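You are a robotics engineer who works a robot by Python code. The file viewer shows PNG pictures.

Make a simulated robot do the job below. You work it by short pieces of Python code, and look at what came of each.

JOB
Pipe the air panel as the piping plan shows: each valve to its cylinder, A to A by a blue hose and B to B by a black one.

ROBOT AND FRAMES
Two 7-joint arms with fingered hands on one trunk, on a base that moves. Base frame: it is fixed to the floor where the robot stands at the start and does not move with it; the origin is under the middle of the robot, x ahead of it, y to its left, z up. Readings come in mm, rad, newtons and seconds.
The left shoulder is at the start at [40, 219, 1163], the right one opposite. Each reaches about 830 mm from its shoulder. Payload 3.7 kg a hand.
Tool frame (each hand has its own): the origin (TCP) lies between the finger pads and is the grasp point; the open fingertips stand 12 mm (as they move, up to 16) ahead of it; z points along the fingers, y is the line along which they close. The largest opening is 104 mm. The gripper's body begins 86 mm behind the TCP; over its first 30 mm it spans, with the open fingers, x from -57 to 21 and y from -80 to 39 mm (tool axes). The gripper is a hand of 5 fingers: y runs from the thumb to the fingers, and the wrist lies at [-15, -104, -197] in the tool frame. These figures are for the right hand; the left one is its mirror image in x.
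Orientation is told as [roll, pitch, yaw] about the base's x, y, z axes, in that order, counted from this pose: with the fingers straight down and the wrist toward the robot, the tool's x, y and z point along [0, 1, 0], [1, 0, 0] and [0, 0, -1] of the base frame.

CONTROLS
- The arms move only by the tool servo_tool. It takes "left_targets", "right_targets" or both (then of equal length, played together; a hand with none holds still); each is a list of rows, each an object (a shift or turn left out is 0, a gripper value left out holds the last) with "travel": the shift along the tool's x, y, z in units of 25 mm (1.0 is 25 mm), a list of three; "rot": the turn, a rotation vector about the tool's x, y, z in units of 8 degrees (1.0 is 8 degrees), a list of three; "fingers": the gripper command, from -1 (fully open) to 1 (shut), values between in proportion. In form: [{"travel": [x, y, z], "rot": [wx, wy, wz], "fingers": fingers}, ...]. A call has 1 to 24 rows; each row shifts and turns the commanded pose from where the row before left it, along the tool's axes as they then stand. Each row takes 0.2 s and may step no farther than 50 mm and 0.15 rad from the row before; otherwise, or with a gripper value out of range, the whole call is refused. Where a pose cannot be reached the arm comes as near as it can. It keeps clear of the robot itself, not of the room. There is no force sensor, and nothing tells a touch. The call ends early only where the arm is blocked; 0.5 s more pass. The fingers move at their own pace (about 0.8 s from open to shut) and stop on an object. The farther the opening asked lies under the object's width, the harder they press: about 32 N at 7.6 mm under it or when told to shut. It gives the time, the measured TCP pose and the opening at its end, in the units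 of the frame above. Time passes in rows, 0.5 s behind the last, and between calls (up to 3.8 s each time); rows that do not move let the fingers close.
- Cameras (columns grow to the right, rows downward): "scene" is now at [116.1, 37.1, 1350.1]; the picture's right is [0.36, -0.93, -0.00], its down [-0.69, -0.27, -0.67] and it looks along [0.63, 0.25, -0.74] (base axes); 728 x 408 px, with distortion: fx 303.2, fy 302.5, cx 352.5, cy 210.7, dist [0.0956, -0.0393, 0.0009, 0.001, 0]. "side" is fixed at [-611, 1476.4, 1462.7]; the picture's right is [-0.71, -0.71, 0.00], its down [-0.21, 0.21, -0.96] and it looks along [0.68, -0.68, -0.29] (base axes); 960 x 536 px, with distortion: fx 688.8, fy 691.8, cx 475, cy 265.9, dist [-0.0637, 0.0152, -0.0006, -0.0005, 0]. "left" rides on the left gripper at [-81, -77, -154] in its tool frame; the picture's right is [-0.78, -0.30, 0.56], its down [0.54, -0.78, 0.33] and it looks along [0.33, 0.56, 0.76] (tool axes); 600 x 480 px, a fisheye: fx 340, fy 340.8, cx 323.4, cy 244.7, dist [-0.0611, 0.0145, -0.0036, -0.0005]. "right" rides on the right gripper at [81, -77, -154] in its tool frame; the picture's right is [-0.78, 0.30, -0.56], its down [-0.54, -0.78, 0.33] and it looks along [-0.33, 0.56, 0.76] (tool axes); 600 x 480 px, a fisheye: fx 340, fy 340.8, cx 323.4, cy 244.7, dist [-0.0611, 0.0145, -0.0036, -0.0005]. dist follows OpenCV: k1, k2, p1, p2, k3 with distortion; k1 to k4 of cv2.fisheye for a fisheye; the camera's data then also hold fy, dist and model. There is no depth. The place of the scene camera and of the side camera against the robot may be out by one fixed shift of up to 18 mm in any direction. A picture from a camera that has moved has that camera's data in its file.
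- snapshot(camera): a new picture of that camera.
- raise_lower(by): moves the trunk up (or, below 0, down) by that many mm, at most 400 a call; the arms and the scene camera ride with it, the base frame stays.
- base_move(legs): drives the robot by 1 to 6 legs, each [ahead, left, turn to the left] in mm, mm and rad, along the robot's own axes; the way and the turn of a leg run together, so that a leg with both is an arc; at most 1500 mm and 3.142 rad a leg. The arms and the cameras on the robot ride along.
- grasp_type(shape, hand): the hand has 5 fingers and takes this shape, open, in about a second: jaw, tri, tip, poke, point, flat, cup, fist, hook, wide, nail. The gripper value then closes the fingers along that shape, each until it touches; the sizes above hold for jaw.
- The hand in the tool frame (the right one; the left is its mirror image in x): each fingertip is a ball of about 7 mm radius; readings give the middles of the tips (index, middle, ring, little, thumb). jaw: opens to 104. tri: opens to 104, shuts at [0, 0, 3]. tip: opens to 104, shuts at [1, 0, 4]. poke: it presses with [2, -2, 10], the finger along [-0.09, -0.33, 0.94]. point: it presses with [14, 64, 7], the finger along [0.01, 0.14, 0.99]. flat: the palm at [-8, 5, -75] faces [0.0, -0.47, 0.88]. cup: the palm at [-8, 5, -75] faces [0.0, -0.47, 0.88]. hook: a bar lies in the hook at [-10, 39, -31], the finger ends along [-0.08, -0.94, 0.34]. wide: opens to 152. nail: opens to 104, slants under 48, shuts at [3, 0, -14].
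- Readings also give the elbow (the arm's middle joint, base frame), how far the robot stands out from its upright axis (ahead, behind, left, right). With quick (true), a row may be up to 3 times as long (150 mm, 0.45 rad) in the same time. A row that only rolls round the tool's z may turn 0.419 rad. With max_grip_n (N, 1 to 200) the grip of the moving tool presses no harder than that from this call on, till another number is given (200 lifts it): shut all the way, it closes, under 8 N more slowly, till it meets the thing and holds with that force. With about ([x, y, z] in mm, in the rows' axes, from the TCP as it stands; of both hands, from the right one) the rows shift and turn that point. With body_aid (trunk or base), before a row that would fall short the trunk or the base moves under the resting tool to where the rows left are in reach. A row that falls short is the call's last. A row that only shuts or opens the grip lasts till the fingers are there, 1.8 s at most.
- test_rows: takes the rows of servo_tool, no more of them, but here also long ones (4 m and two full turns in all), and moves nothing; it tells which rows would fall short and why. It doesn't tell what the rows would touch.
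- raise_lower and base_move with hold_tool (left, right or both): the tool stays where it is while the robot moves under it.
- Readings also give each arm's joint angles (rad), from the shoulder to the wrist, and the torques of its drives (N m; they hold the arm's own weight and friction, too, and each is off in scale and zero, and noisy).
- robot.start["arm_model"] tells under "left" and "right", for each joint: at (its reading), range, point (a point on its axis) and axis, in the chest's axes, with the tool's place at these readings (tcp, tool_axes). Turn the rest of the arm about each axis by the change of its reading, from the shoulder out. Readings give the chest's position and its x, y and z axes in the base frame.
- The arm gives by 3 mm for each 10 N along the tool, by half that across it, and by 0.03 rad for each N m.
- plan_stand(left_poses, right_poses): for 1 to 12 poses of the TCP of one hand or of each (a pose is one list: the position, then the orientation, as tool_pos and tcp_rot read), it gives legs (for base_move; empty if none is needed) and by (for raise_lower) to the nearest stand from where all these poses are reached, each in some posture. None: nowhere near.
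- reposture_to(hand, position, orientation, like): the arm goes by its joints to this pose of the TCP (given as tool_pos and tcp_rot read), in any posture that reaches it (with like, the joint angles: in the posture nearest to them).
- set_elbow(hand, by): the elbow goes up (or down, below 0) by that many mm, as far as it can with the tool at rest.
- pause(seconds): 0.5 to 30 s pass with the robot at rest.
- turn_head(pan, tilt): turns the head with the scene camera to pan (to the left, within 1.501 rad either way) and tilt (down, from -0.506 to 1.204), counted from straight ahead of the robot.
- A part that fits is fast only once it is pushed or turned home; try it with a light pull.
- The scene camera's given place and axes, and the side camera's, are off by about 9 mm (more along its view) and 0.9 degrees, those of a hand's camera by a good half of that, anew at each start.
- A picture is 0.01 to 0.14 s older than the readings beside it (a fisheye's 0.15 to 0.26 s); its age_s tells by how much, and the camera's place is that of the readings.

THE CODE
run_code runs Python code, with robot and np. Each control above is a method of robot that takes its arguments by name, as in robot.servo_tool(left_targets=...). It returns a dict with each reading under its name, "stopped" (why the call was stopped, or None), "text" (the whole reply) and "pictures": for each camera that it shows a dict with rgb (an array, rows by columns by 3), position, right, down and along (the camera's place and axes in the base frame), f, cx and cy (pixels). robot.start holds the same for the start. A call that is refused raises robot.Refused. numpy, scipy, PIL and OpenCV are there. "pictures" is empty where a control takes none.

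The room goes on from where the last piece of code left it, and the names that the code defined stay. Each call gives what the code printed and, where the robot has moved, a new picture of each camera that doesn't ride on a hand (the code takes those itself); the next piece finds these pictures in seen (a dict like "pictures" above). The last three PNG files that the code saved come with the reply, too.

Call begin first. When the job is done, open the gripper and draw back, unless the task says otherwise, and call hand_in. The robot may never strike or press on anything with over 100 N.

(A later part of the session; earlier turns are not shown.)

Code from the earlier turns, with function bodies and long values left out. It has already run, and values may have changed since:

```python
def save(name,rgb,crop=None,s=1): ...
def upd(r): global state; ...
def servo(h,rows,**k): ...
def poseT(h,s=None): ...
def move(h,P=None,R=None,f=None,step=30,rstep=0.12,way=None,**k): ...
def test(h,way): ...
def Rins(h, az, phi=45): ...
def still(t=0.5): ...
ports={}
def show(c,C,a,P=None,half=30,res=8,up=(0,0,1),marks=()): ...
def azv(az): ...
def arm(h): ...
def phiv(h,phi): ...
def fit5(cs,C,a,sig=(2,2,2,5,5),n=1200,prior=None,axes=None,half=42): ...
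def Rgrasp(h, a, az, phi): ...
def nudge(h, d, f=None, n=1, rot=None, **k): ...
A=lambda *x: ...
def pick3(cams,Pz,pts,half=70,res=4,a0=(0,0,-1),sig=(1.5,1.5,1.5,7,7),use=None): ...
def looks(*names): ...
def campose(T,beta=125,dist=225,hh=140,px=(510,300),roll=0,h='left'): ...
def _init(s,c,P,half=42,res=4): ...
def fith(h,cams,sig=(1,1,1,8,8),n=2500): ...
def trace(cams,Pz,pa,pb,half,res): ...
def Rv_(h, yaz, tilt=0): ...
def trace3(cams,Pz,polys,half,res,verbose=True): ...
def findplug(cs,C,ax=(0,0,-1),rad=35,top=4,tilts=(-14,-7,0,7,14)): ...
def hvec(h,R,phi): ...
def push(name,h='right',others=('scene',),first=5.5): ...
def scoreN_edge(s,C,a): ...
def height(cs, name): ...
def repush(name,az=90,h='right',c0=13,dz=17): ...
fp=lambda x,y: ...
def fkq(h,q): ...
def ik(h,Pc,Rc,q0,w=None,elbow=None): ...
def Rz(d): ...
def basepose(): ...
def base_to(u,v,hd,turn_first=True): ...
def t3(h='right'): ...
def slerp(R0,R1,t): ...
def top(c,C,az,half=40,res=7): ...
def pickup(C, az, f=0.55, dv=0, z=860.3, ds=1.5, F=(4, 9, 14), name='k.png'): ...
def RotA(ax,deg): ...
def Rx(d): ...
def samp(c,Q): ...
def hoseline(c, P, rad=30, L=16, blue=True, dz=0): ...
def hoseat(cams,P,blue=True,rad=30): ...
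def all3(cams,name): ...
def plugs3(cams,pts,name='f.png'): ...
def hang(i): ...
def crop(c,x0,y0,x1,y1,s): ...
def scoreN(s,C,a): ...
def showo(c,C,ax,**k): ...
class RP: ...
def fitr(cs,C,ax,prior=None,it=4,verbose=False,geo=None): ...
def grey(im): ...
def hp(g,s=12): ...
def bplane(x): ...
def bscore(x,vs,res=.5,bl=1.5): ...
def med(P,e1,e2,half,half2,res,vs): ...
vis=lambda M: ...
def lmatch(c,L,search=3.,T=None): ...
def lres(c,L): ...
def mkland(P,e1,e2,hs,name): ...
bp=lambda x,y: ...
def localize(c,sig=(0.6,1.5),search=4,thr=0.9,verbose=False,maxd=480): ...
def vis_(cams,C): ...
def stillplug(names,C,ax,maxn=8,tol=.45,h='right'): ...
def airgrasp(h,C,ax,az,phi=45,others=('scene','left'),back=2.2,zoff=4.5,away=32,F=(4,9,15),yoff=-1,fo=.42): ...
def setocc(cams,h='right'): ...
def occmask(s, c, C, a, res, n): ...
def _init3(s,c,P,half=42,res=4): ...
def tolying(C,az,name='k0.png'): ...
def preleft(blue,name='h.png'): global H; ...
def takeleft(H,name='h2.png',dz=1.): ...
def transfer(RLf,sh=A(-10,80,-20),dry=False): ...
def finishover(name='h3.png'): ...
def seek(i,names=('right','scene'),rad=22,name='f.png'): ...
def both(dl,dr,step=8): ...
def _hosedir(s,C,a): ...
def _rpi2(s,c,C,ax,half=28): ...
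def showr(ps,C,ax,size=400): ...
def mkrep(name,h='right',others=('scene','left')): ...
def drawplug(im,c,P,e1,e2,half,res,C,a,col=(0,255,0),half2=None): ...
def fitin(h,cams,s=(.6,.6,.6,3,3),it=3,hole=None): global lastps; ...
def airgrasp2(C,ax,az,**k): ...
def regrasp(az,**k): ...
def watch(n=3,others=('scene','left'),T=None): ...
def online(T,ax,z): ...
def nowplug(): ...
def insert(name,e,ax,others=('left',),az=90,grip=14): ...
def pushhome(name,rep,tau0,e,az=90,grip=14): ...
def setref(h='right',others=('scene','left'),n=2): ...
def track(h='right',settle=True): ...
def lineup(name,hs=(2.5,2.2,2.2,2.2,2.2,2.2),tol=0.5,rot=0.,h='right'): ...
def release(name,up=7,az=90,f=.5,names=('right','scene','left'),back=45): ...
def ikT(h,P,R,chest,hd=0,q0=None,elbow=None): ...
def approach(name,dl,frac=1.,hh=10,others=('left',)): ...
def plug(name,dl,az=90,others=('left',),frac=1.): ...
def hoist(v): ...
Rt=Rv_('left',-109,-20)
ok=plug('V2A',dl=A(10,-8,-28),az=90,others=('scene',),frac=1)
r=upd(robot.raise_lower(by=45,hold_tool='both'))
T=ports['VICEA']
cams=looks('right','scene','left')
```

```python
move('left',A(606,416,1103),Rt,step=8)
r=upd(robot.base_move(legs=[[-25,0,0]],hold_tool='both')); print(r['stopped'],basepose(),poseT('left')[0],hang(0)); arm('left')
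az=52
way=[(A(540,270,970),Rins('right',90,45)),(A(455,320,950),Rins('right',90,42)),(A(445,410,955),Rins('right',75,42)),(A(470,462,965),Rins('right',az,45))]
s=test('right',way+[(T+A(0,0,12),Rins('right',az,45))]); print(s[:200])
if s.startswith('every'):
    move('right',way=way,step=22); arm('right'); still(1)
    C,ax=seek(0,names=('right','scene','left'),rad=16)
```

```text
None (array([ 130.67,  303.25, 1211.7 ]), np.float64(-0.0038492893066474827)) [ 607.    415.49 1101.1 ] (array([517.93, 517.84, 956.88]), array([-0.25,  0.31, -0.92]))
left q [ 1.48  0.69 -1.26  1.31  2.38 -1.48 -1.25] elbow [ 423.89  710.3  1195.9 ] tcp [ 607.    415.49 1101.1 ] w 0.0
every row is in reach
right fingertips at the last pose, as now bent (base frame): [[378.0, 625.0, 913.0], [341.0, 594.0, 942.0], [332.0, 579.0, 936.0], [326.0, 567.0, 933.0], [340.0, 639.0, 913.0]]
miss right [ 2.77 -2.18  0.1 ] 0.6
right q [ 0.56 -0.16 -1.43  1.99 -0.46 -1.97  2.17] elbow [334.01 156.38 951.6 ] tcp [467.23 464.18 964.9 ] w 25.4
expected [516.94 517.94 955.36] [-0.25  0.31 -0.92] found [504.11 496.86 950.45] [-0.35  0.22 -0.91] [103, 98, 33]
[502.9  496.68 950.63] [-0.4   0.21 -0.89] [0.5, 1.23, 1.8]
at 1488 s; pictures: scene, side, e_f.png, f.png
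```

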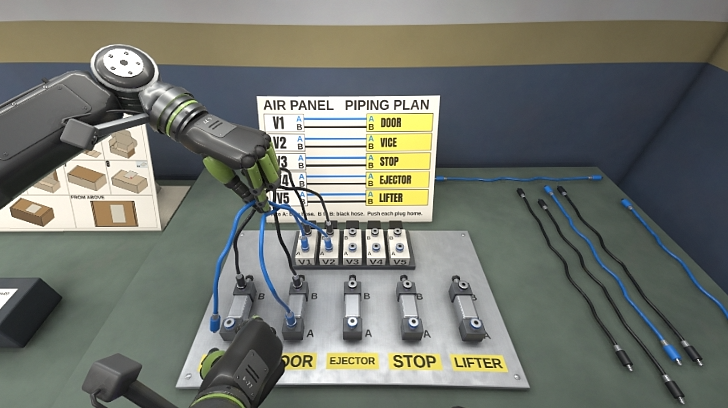

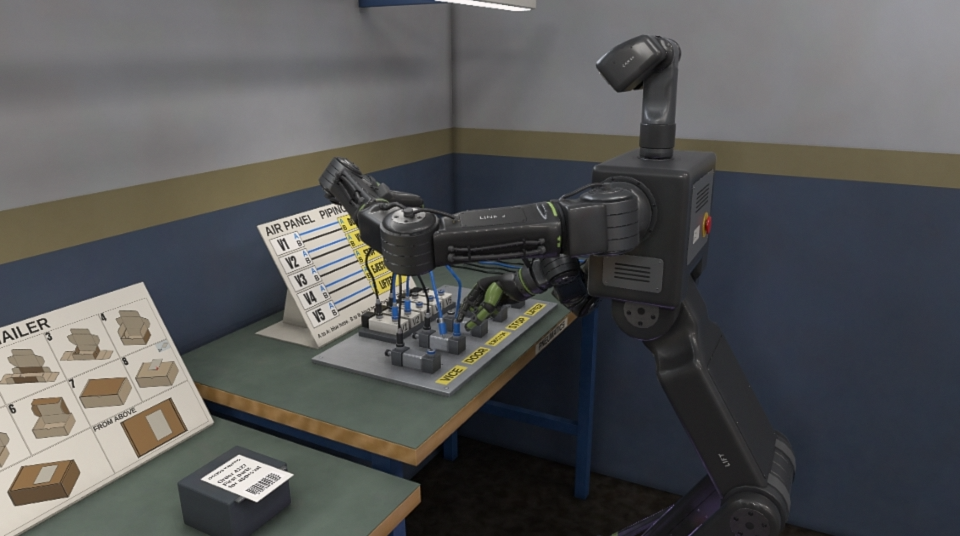

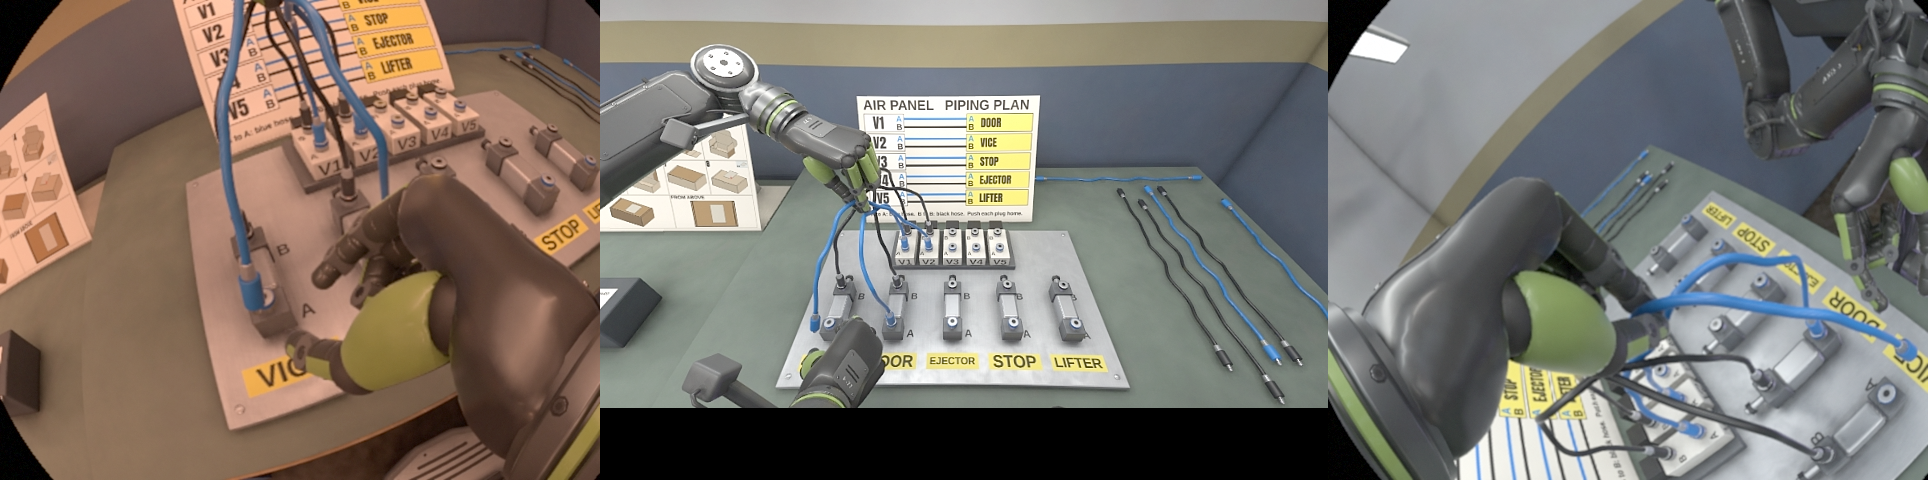

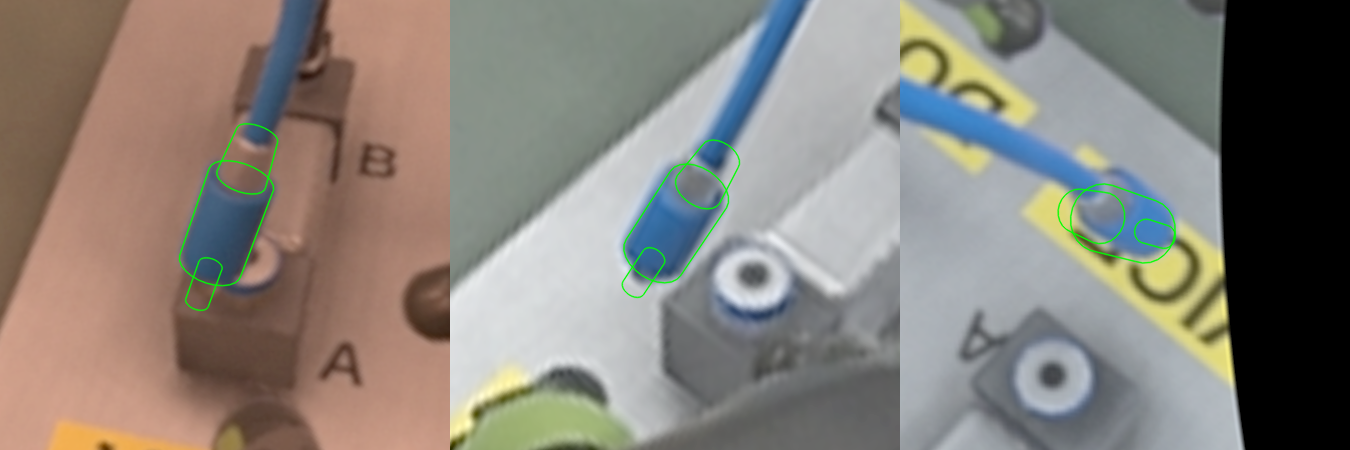

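```python
for az in (45,52,60,68):
    Rg=Rgrasp('right',ax,az,45); hv=hvec('right',Rg,45); G=C-2.2*ax-Rg@A(0,-1,5.2)
    s=test('right',[(G-28*hv,Rg),(G,Rg),(T+A(0,0,35),Rins('right',az,45)),(T+A(0,0,12),Rins('right',az,45))]); print(az,s.split('\n')[0][:220])
    print(ikT('right',G,Rg,basepose()[0]),ikT('right',T+A(0,0,12),Rins('right',az,45),basepose()[0]))
```

```text
45 every row is in reach
(array([ 0.81, -0.19, -1.25,  1.79,  0.22, -1.91,  2.55]), np.float64(0.0), array([ 393.59,  164.06, 1003.14])) (array([ 0.43, -0.29, -1.26,  1.61, -0.61, -1.7 ,  2.18]), np.float64(0.0), array([297.31, 194.25, 942.81]))
52 every row is in reach
(array([ 0.74, -0.14, -1.21,  1.85,  0.19, -1.82,  2.42]), np.float64(0.0), array([383.62, 147.6 , 987.59])) (array([ 0.45, -0.22, -1.26,  1.68, -0.53, -1.62,  2.11]), np.float64(0.0), array([304.86, 173.55, 939.07]))
60 every row is in reach
(array([ 0.73, -0.06, -1.19,  1.9 ,  0.23, -1.68,  2.33]), np.float64(0.0), array([383.01, 123.41, 981.73])) (array([ 0.41, -0.17, -1.2 ,  1.75, -0.48, -1.5 ,  1.97]), np.float64(0.0), array([297.75, 156.68, 930.79]))
68 every row is in reach
(array([ 0.69,  0.  , -1.15,  1.93,  0.28, -1.54,  2.2 ]), np.float64(0.0), array([376.08, 103.28, 973.08])) (array([ 0.47, -0.09, -1.2 ,  1.8 , -0.33, -1.41,  1.91]), np.float64(0.0), array([314.71, 131.91, 934.09]))
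at 1488 s; pictures: scene, side
```

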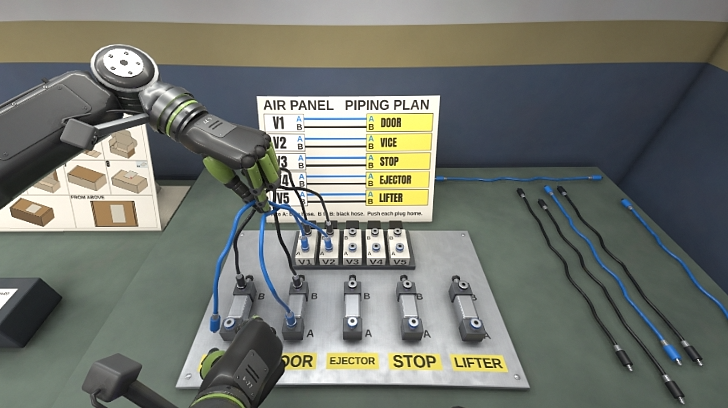

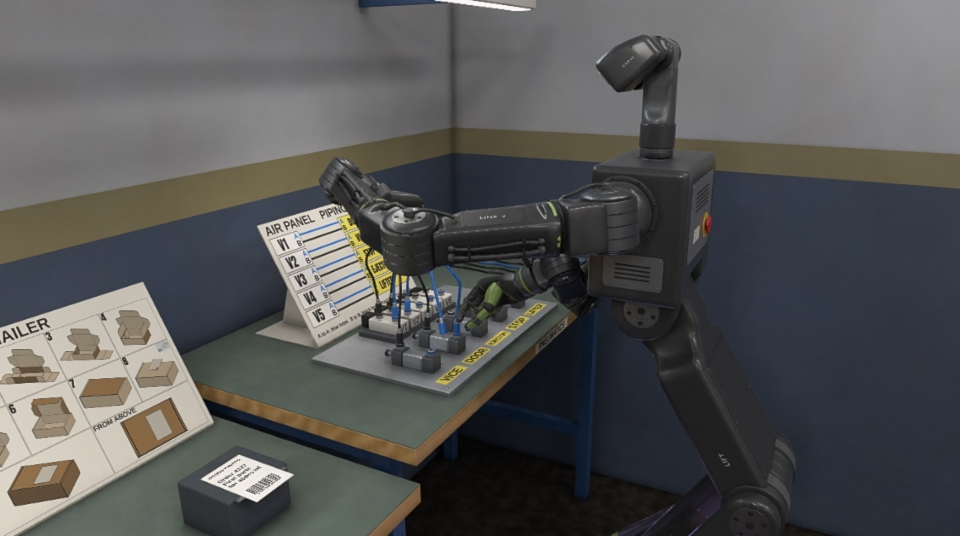

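```python
ok=airgrasp2(C,ax,52,others=('scene','left'),zoff=5.2,F=(4,8,11),away=28); print(ok); arm('right')
```

```text
near [501.42 496.03 953.09] (array([19.47, -6.26, 25.84]), 40.7, 6.0) [0.53, 0.72, 0.68]
in [501.26 495.96 953.37] (array([-2.14, -0.63,  7.11]), 40.8, 6.0) [0.63, 0.81, 0.68]
F 4 [  1.5  11.4   5.4  -0.6 -12.1   4.5] 4.2
F 8 [  1.5  11.4   5.4  -0.6 -12.1   4.5] 0.6
F 11 [  4.7  10.3   4.9  -1.4 -11.3   4.5] 0.7
anchor 3.3555273555085834
False
right q [ 0.79 -0.13 -1.23  1.87  0.24 -1.83  2.47] elbow [390.77 143.31 996.6 ] tcp [500.94 492.35 959.2 ] w 0.0
at 1497 s; pictures: scene, side, g.png
```

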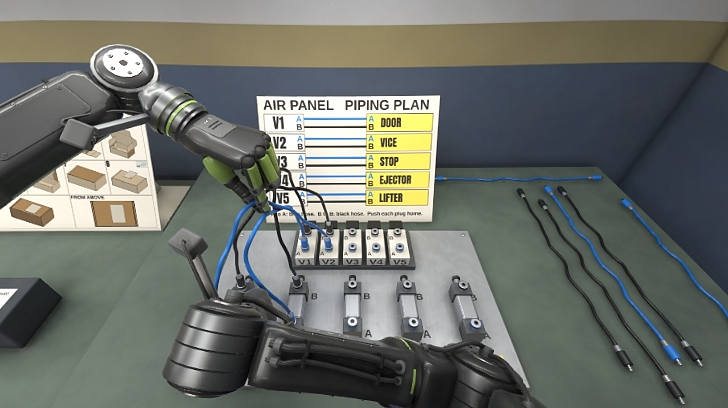

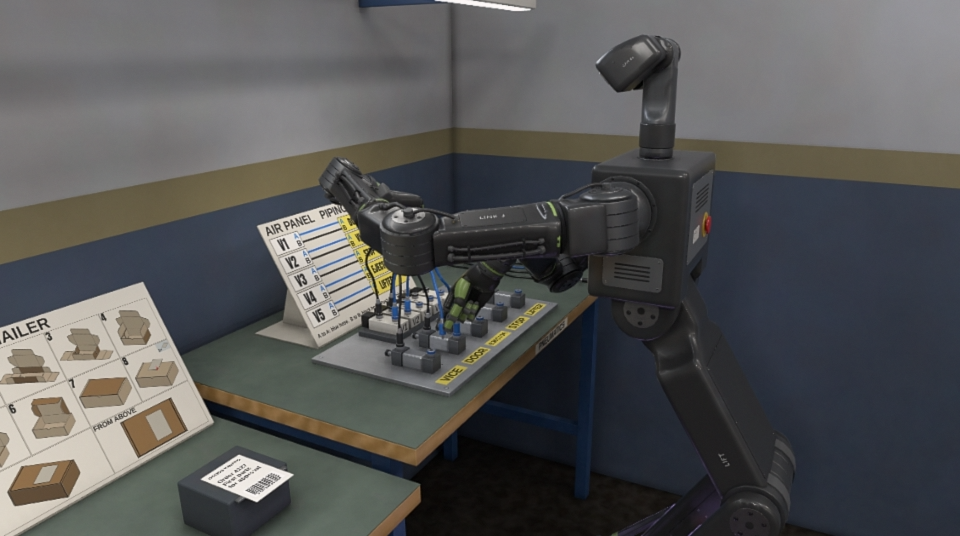

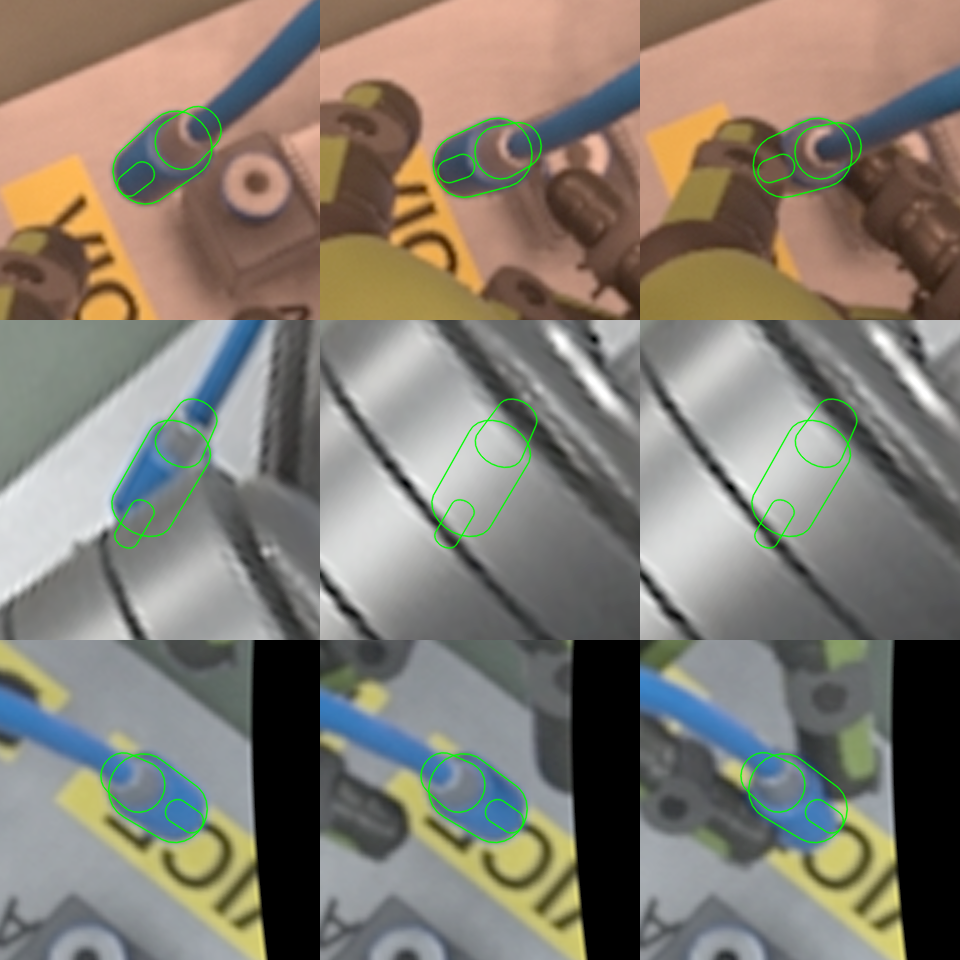

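```python
def regrasp(az,names=('right','left'),**k):
    servo('right',[{'fingers':.42},{},{}],max_grip_n=4); P,R=poseT('right'); C0=P+R@A(-1.5,0,6); a0=R@phiv('right',45); nudge('right',-30*hvec('right',R,45),n=3); still(1.5)
    cams=looks(*names); setocc(cams); C,ax,f=findplug(vis_(cams,C0),C0,a0,rad=10); C,ax,f,ps=fitr(vis_(cams,C),C,ax); print(C,ax,f); return airgrasp2(C,ax,az,others=names[1:],**k)
ok=regrasp(52,zoff=5.2,F=(4,8,11),away=28); print(ok)
```

```text
[503.51 492.07 948.5 ] [-0.51  0.61 -0.6 ] [1.44, 1.43]
near [504.26 492.67 947.84] (array([15.83, -2.09, 28.15]), 48.0, -7.0) [0.76, 1.56]
in [504.47 492.49 946.61] (array([-2.32,  1.4 ,  6.63]), 47.9, -5.0) [0.95, 1.68]
in [505.6  491.79 946.29] (array([-1.85,  0.75,  6.04]), 49.2, -4.8) [1.03, 1.81]
in [507.03 491.1  946.08] (array([ 0.59, -0.52,  6.01]), 50.9, -5.0) [1.02, 1.69]
in [508.78 491.1  945.24] (array([-0.49,  0.66,  6.85]), 51.3, -4.4) [0.98, 1.39]
F 4 [  2.    3.6   4.3  -0.5 -10.8   2.5] 0.0
anchor 4.737668278902612
False
at 1516 s; pictures: scene, side, g.png
```

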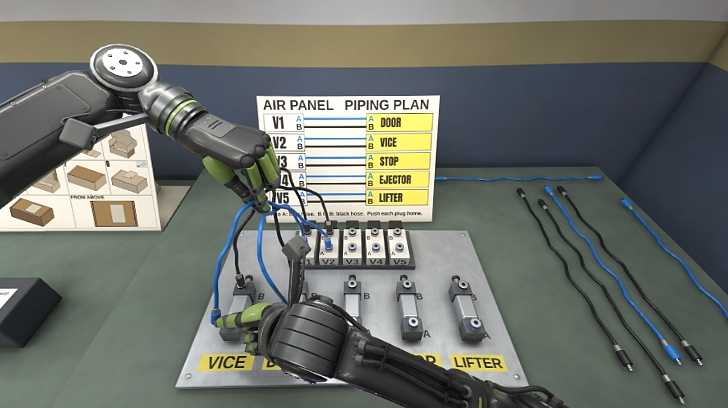

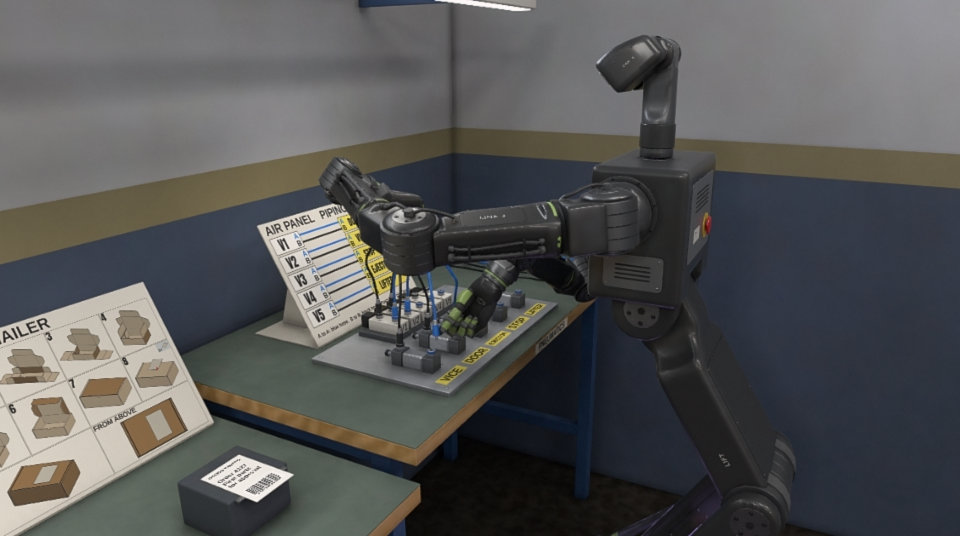

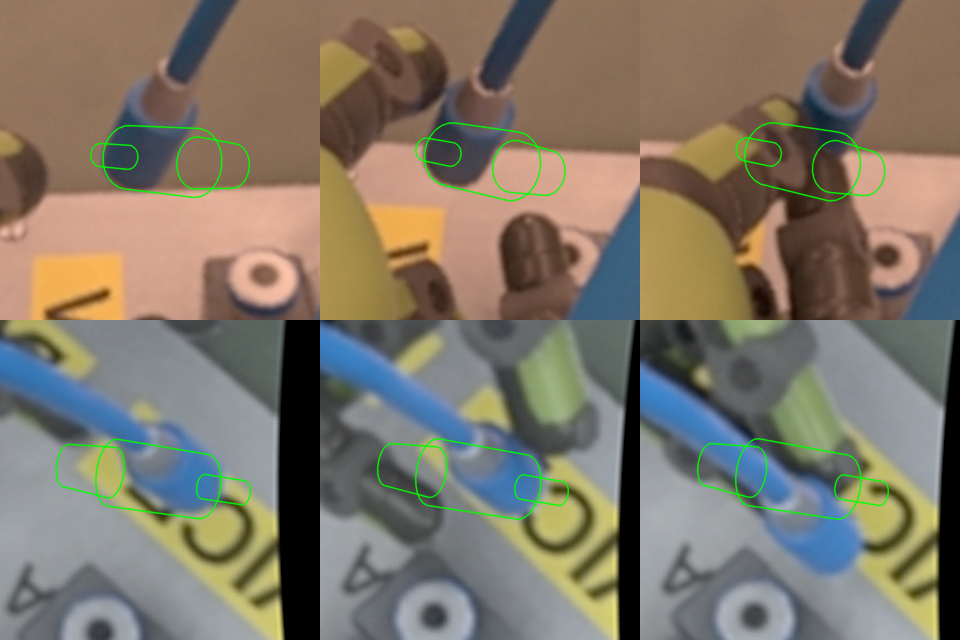

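```python
servo('right',[{'fingers':.42},{},{}],max_grip_n=4); P,R=poseT('right')
move('right',way=[(P-25*hvec('right',R,45)+A(-8,0,0),R),(A(468,462,965),Rins('right',52,45))],step=10,rstep=.08); still(1.5); arm('right')
cams=looks('right','scene','left'); setocc(cams); all3(cams,'a.png')
C,ax,f,ps=fitr(cams,A(501.3,496,953),A(-.4,.15,-.9)); print(C,ax,f)
ims=[np.hstack([show(c,C,ax,half=45,res=4) for c in cams])]
Cd,ad,f,ps=fitr(cams[1:],ports['DOORA']+A(0,0,10.5),A(0,0,-1)); print('DOORA',Cd-ports['DOORA'],ad,f)
ims.append(np.hstack([show(c,Cd,ad,half=45,res=4) for c in cams])); save('f.png',np.vstack(ims))
```

```text
right q [ 0.69 -0.14 -1.5   1.99 -0.31 -2.02  2.31] elbow [367.12 149.39 972.6 ] tcp [468.7  463.52 964.  ] w 31.7
[501.19 493.54 952.74] [-0.29  0.22 -0.93] [0.38, 0.65, 0.78]
DOORA [ 0.    0.29 10.56] [ 0.01  0.04 -1.  ] [0.81, 0.68]
at 1526 s; pictures: scene, side, a.png, f.png
```

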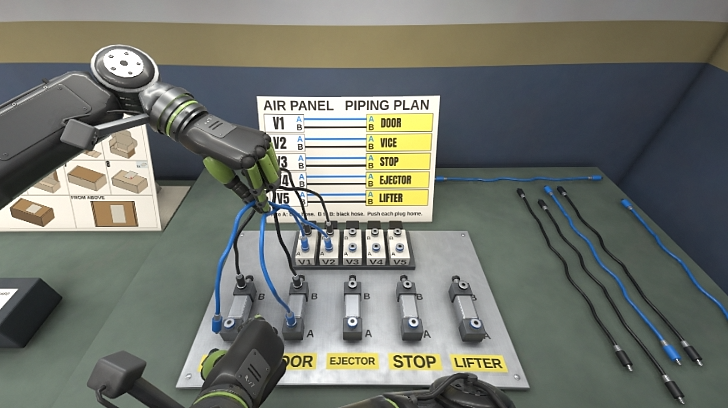

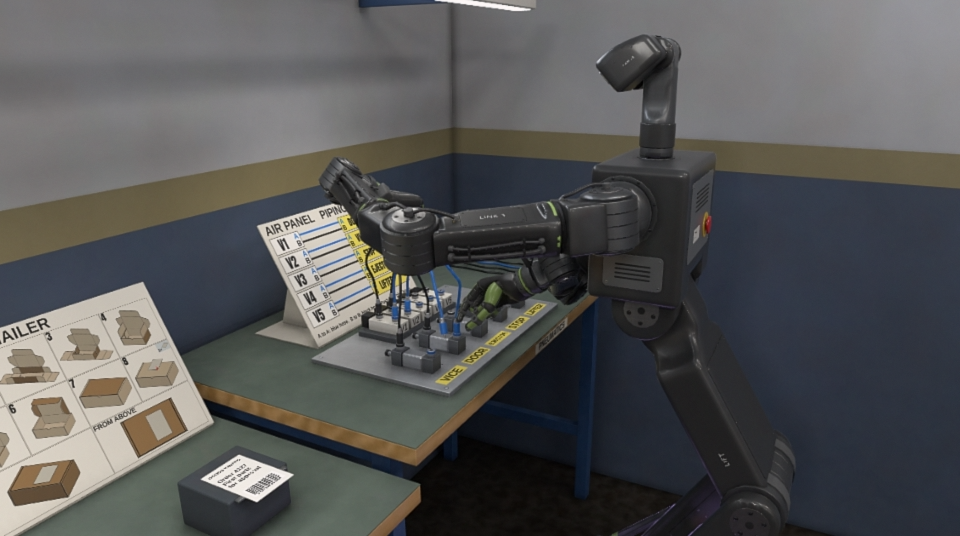

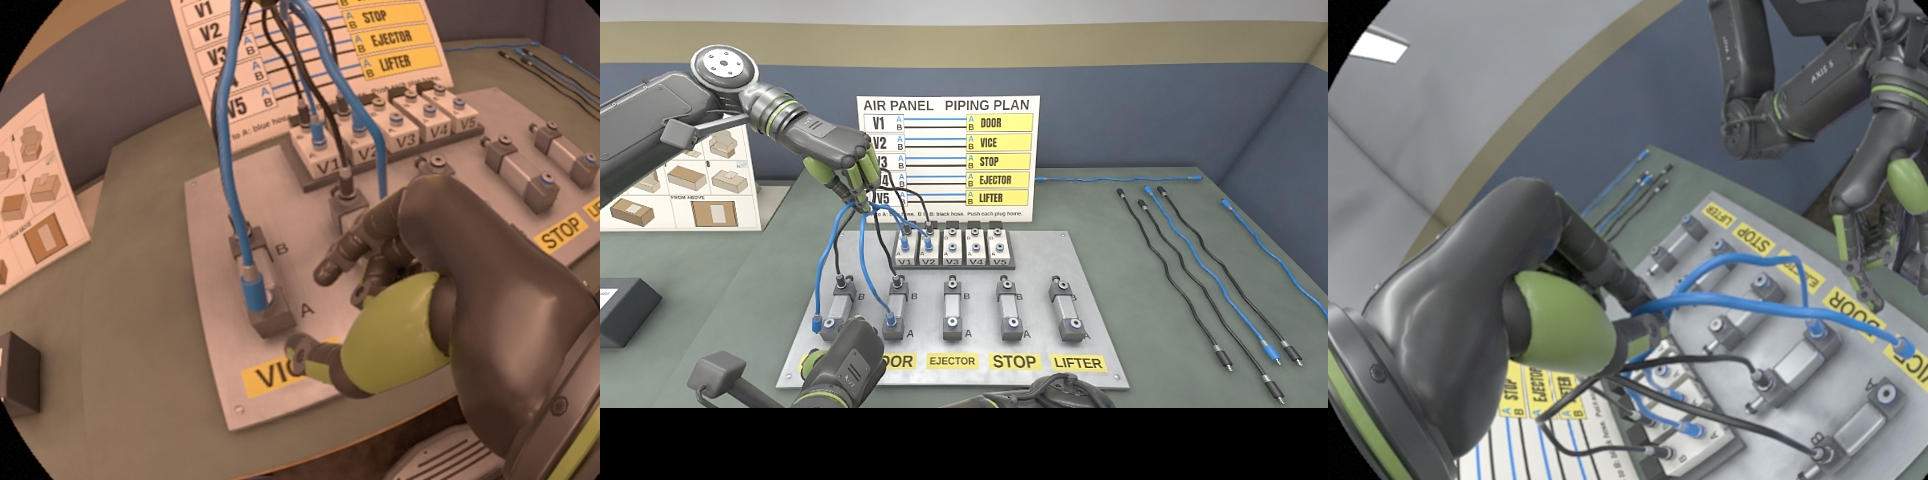

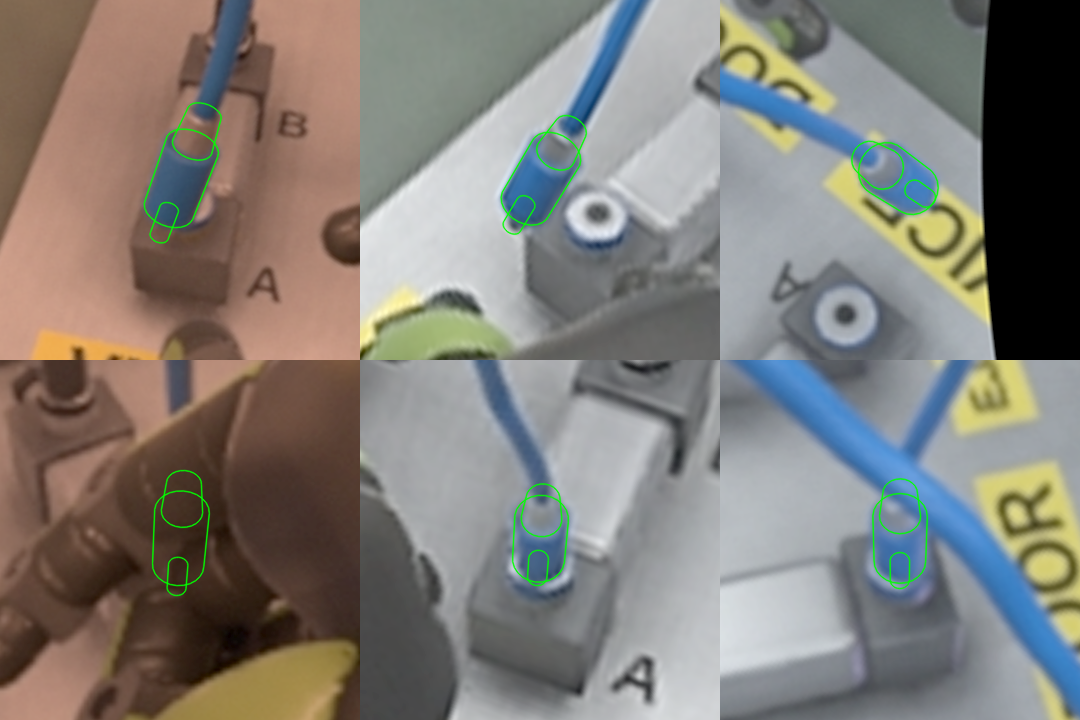

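```python
def regrasp(az,ax0,names=('right','left'),**k):
    servo('right',[{'fingers':.42},{},{}],max_grip_n=4); P,R=poseT('right'); C0=P+R@A(-1.5,0,6); nudge('right',-30*hvec('right',R,45),n=3); still(1.5)
    cams=looks(*names); setocc(cams); C,ax,f=fit5(vis_(cams,C0),C0,ax0,(2,2,2,3,3)); C,ax,f,ps=fitr(vis_(cams,C),C,ax); print(C,ax,f)
    if max(f)>1.15 or ax@ax0<np.cos(np.radians(9)): print('doubtful fit'); save('g.png',np.hstack([show(c,C,ax,half=32,res=5) for c in cams])); return False
    return airgrasp2(C,ax,az,others=names[1:],**k)
ax0=ax.copy()
ok=airgrasp2(C,ax,55,others=('left',),zoff=5.2,F=(4,8,10),away=28); print(ok); arm('right')
```

```text
not still
near [501.96 494.72 952.29] (array([18.45, -3.58, 29.38]), 44.8, -0.1) [0.48, 0.73]
in [501.89 494.64 951.92] (array([-0.79, -0.18,  6.48]), 45.0, 0.1) [0.48, 0.7]
F 4 [  0.4   9.9   4.    0.3 -13.2   2.5] 10.6
F 8 [  0.4   9.9   4.    0.4 -12.5   2.1] 6.2
F 10 [  1.    9.4   4.6   0.4 -12.5   2.1] 7.0
held [array([-1.05, -1.35,  5.54]), 45.6, 0.1] [0.49, 0.63]
anchor 3.1977798222924805
True
right q [ 0.85 -0.06 -1.38  1.93  0.17 -1.74  2.57] elbow [ 404.31  120.87 1007.6 ] tcp [500.34 491.07 956.4 ] w 7.0
at 1542 s; pictures: scene, side, g.png
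```

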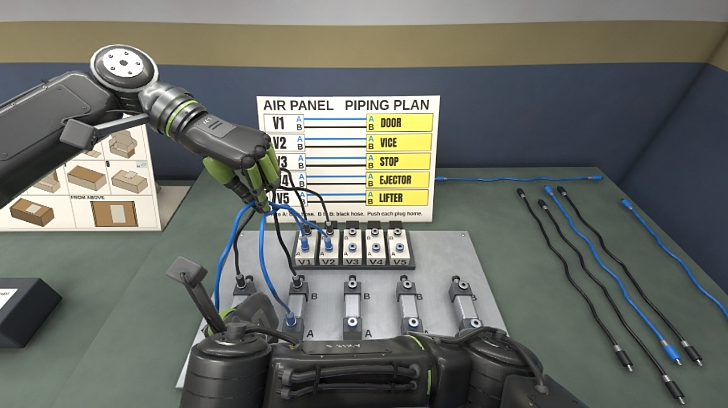

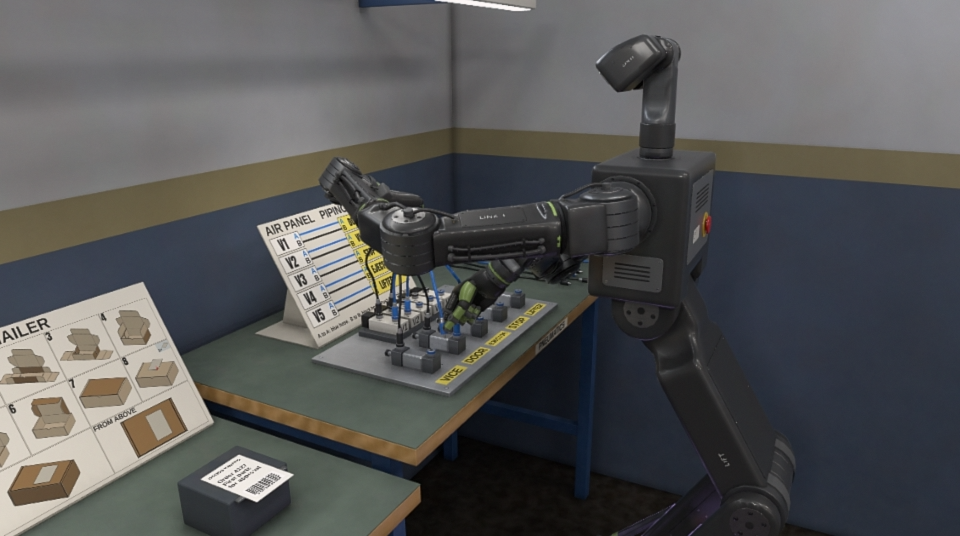

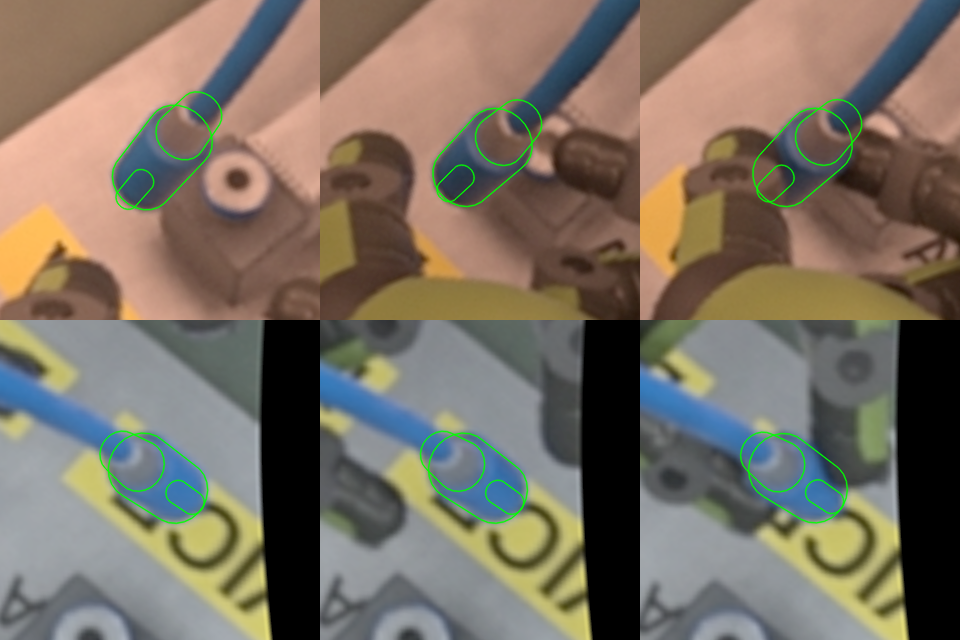

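```python
ok=plug('VICEA',dl=A(-2,3,-15),az=55,others=('left',),frac=.9); print(ok); arm('right')
```

```text
ref 1544.4 [-0.03  0.02 -1.  ] [array([-1.02, -1.56,  5.15]), 45.7, 0.3] [0.39, 0.44] [ 0.76 -1.57  3.41] -2.5
ref 1545.0 [-0.04  0.03 -1.  ] [array([-0.84, -1.58,  5.62]), 45.6, -0.3] [0.4, 0.44] [ 0.94 -1.56  3.88] -2.5
start [-0.05  0.02 -1.  ] [array([-0.9 , -1.6 ,  5.41]), 46.0, -0.4] [0.47] [ 0.03  0.24 10.75]
1546.1 [-0.08  0.04 -1.  ] [46.3, -2.2] [0.51] off line [-2.62 -0.47  2.05]
1547.2 [-0.07  0.04 -1.  ] [46.1, -2.2] [0.49] off line [-0.23 -0.17  2.88]
a by hand [-0.11  0.85 -2.1 ] seen [ 0.01  0.07 -1.53] ax [-0.09  0.02 -1.  ] [array([-0.46, -1.2 ,  4.96]), 47.6, -2.0] F [-0.36  0.24 -2.69] [  1.    9.4   4.6   1.1 -13.2   2.9]
p0 by hand [-1.09 -0.35 -3.75] seen [-0.11 -0.05 -2.66] ax [-0.08  0.04 -1.  ] [array([ 0.48, -0.42,  4.43]), 46.1, -2.6] F [-1.22  1.29 -5.14] [  1.8  10.    4.2   1.5 -12.2   2.9]
p1 by hand [ 0.85  0.1  -4.59] seen [-0.33  0.16 -4.78] ax [-0.11  0.06 -0.99] [array([-0.04, -0.78,  4.28]), 46.6, -4.5] F [-3.83  0.62 -4.39] [  0.5   9.2   4.1   1.3 -11.9   1.6]
p2 by hand [-2.45 -0.29 -7.86] seen [-0.28  0.49 -4.99] ax [-0.1   0.07 -0.99] [array([3.23, 0.54, 3.48]), 46.1, -4.8] F [ -3.35   4.07 -12.62] [  0.4  10.2   4.5   4.2 -10.3   2.3]
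p3 by hand [-0.84  1.65 -9.85] seen [-0.34 -0.08 -8.94] ax [-0.05  0.03 -1.  ] [array([3.3 , 0.6 , 2.05]), 46.5, -1.0] F [ -5.11   5.84 -14.49] [  0.4  10.2   4.5   2.2 -10.7   2.1]
p4 by hand [ -0.88  -0.04 -11.28] seen [-0.19  0.19 -9.03] ax [-0.03  0.04 -1.  ] [array([5.1 , 0.87, 0.65]), 45.5, -0.8] F [ -7.02   2.64 -14.38] [  1.2  10.7   5.3   3.1 -11.    2. ]
True
right q [ 0.81 -0.1  -1.55  1.74 -0.14 -1.69  2.5 ] elbow [394.64 136.8  996.3 ] tcp [524.7 494.5 911.5] w 8.2
at 1556 s; pictures: scene, side, r.png, l.png, p.png
```

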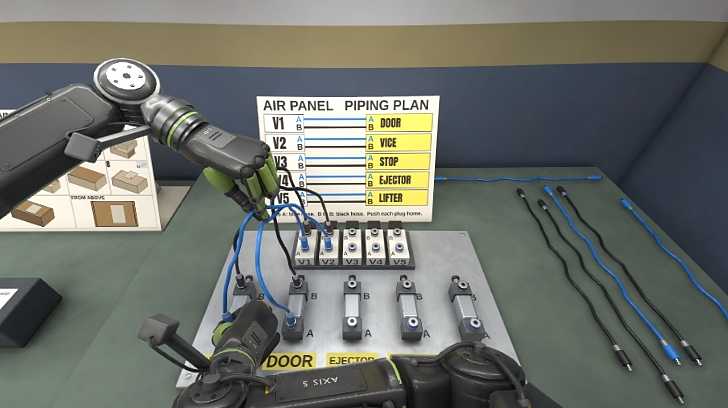

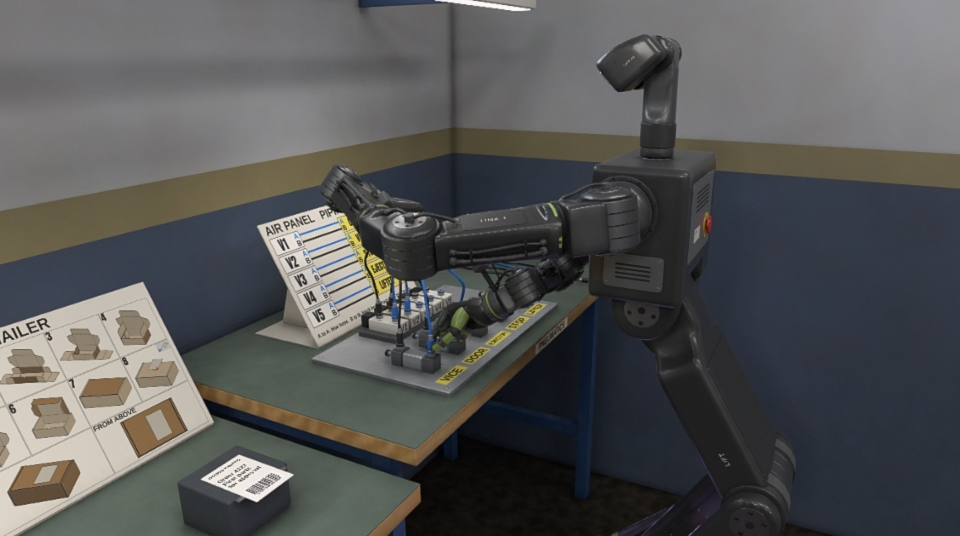

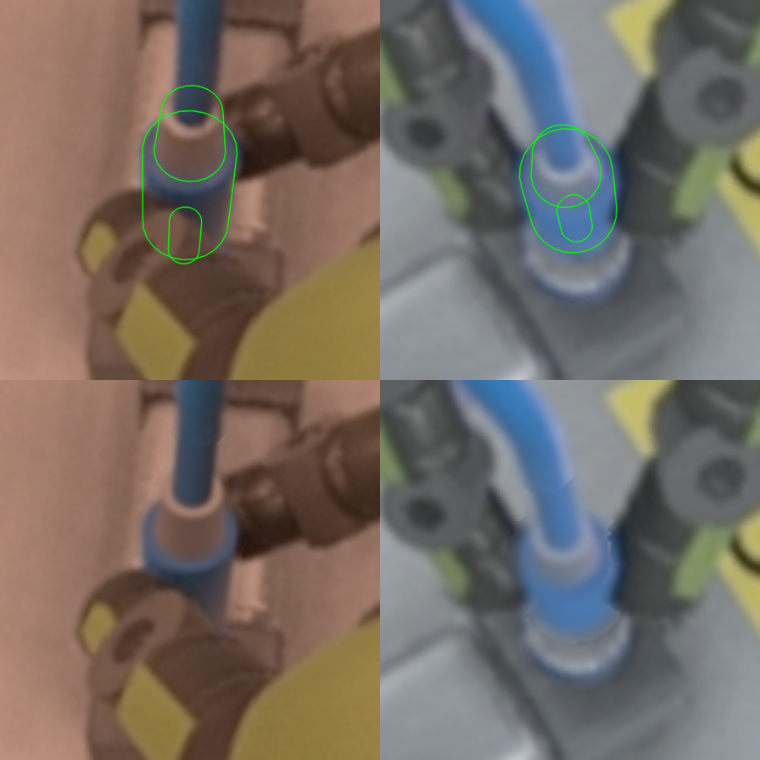

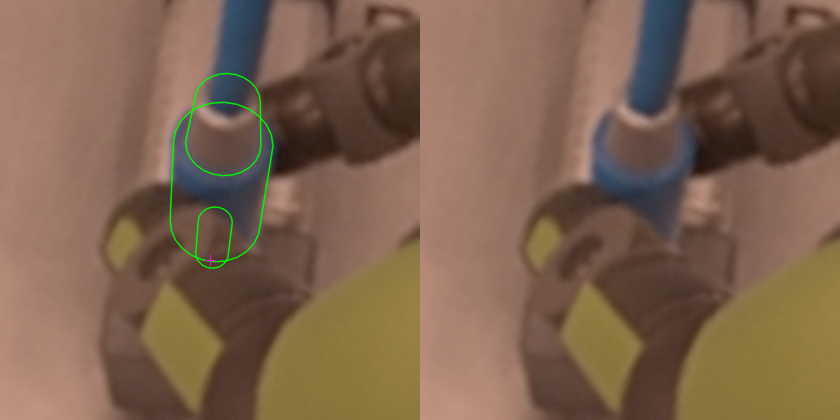

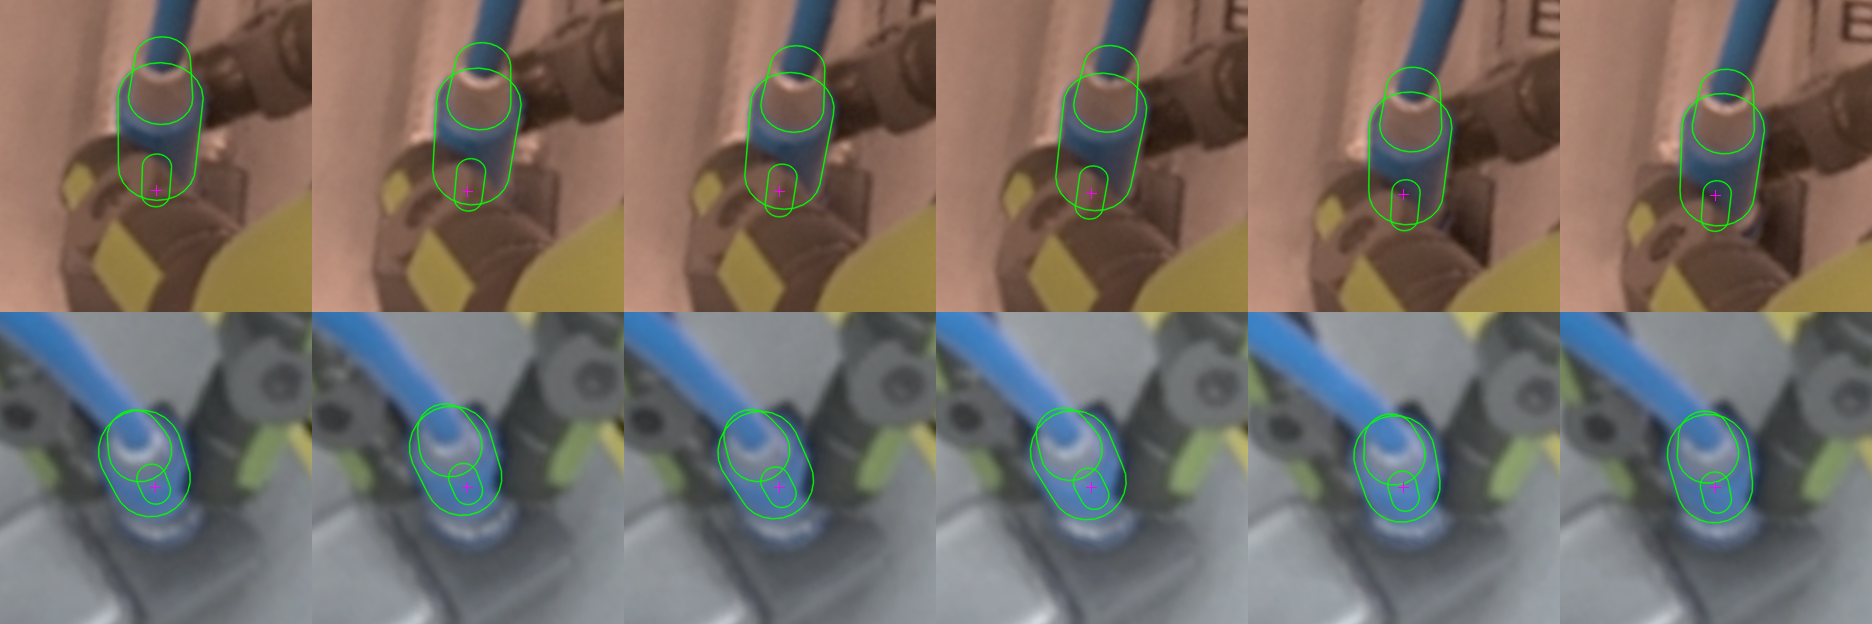

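```python
nudge('right',A(.5,0,-2.5),n=2); still(.4)
cams=release('VICEA',up=8,az=45,names=('right','scene','left'),back=45)
```

```text
Traceback (most recent call last):
  File "code212", line 1, in <module>
    nudge('right',A(.5,0,-2.5),n=2); still(.4)
                                     ~~~~~^^^^
  File "code7", line 48, in still
    def still(t=0.5): upd(robot.pause(seconds=t))
                          ~~~~~~~~~~~^^^^^^^^^^^
Refused: 0.4 is not a number from 0.5 to 30
at 1557 s; pictures: scene, side
```

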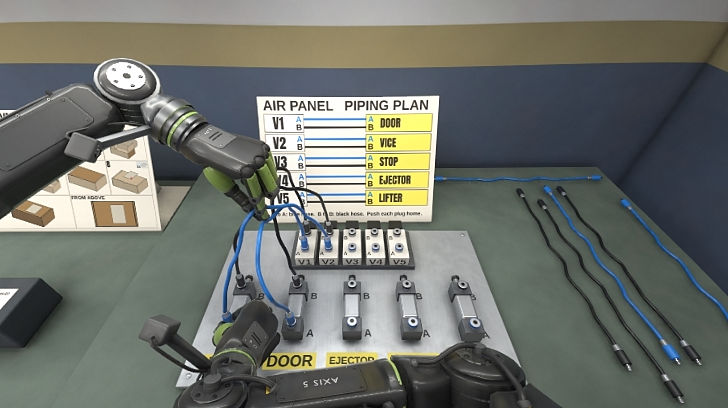

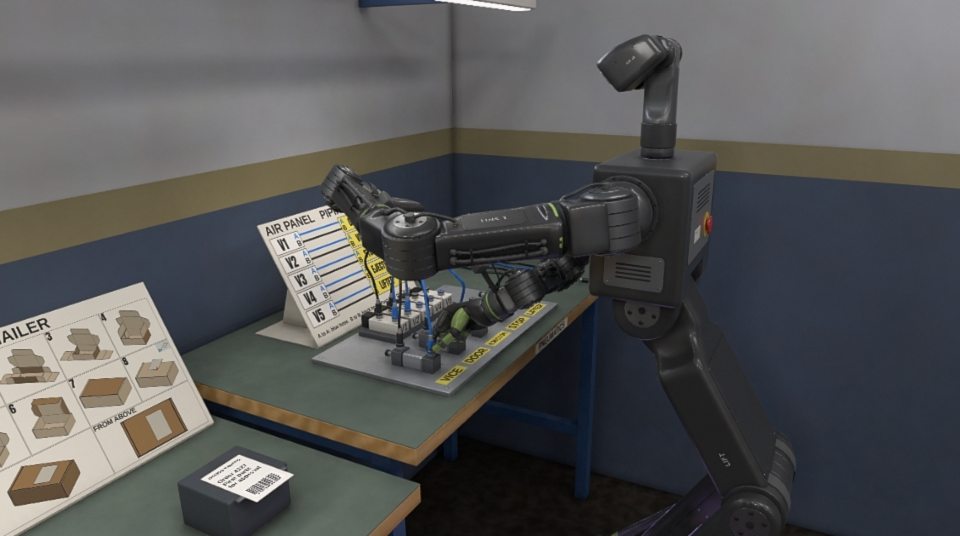

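```python
cams=release('VICEA',up=8,az=45,names=('right','scene','left'),back=45)
```

```text
VICEA seated [ 0.25 -0.64 10.99] [-0.04  0.04 -1.  ] [0.44, 0.83, 0.55]
at 1561 s; pictures: scene, side, s.png
```

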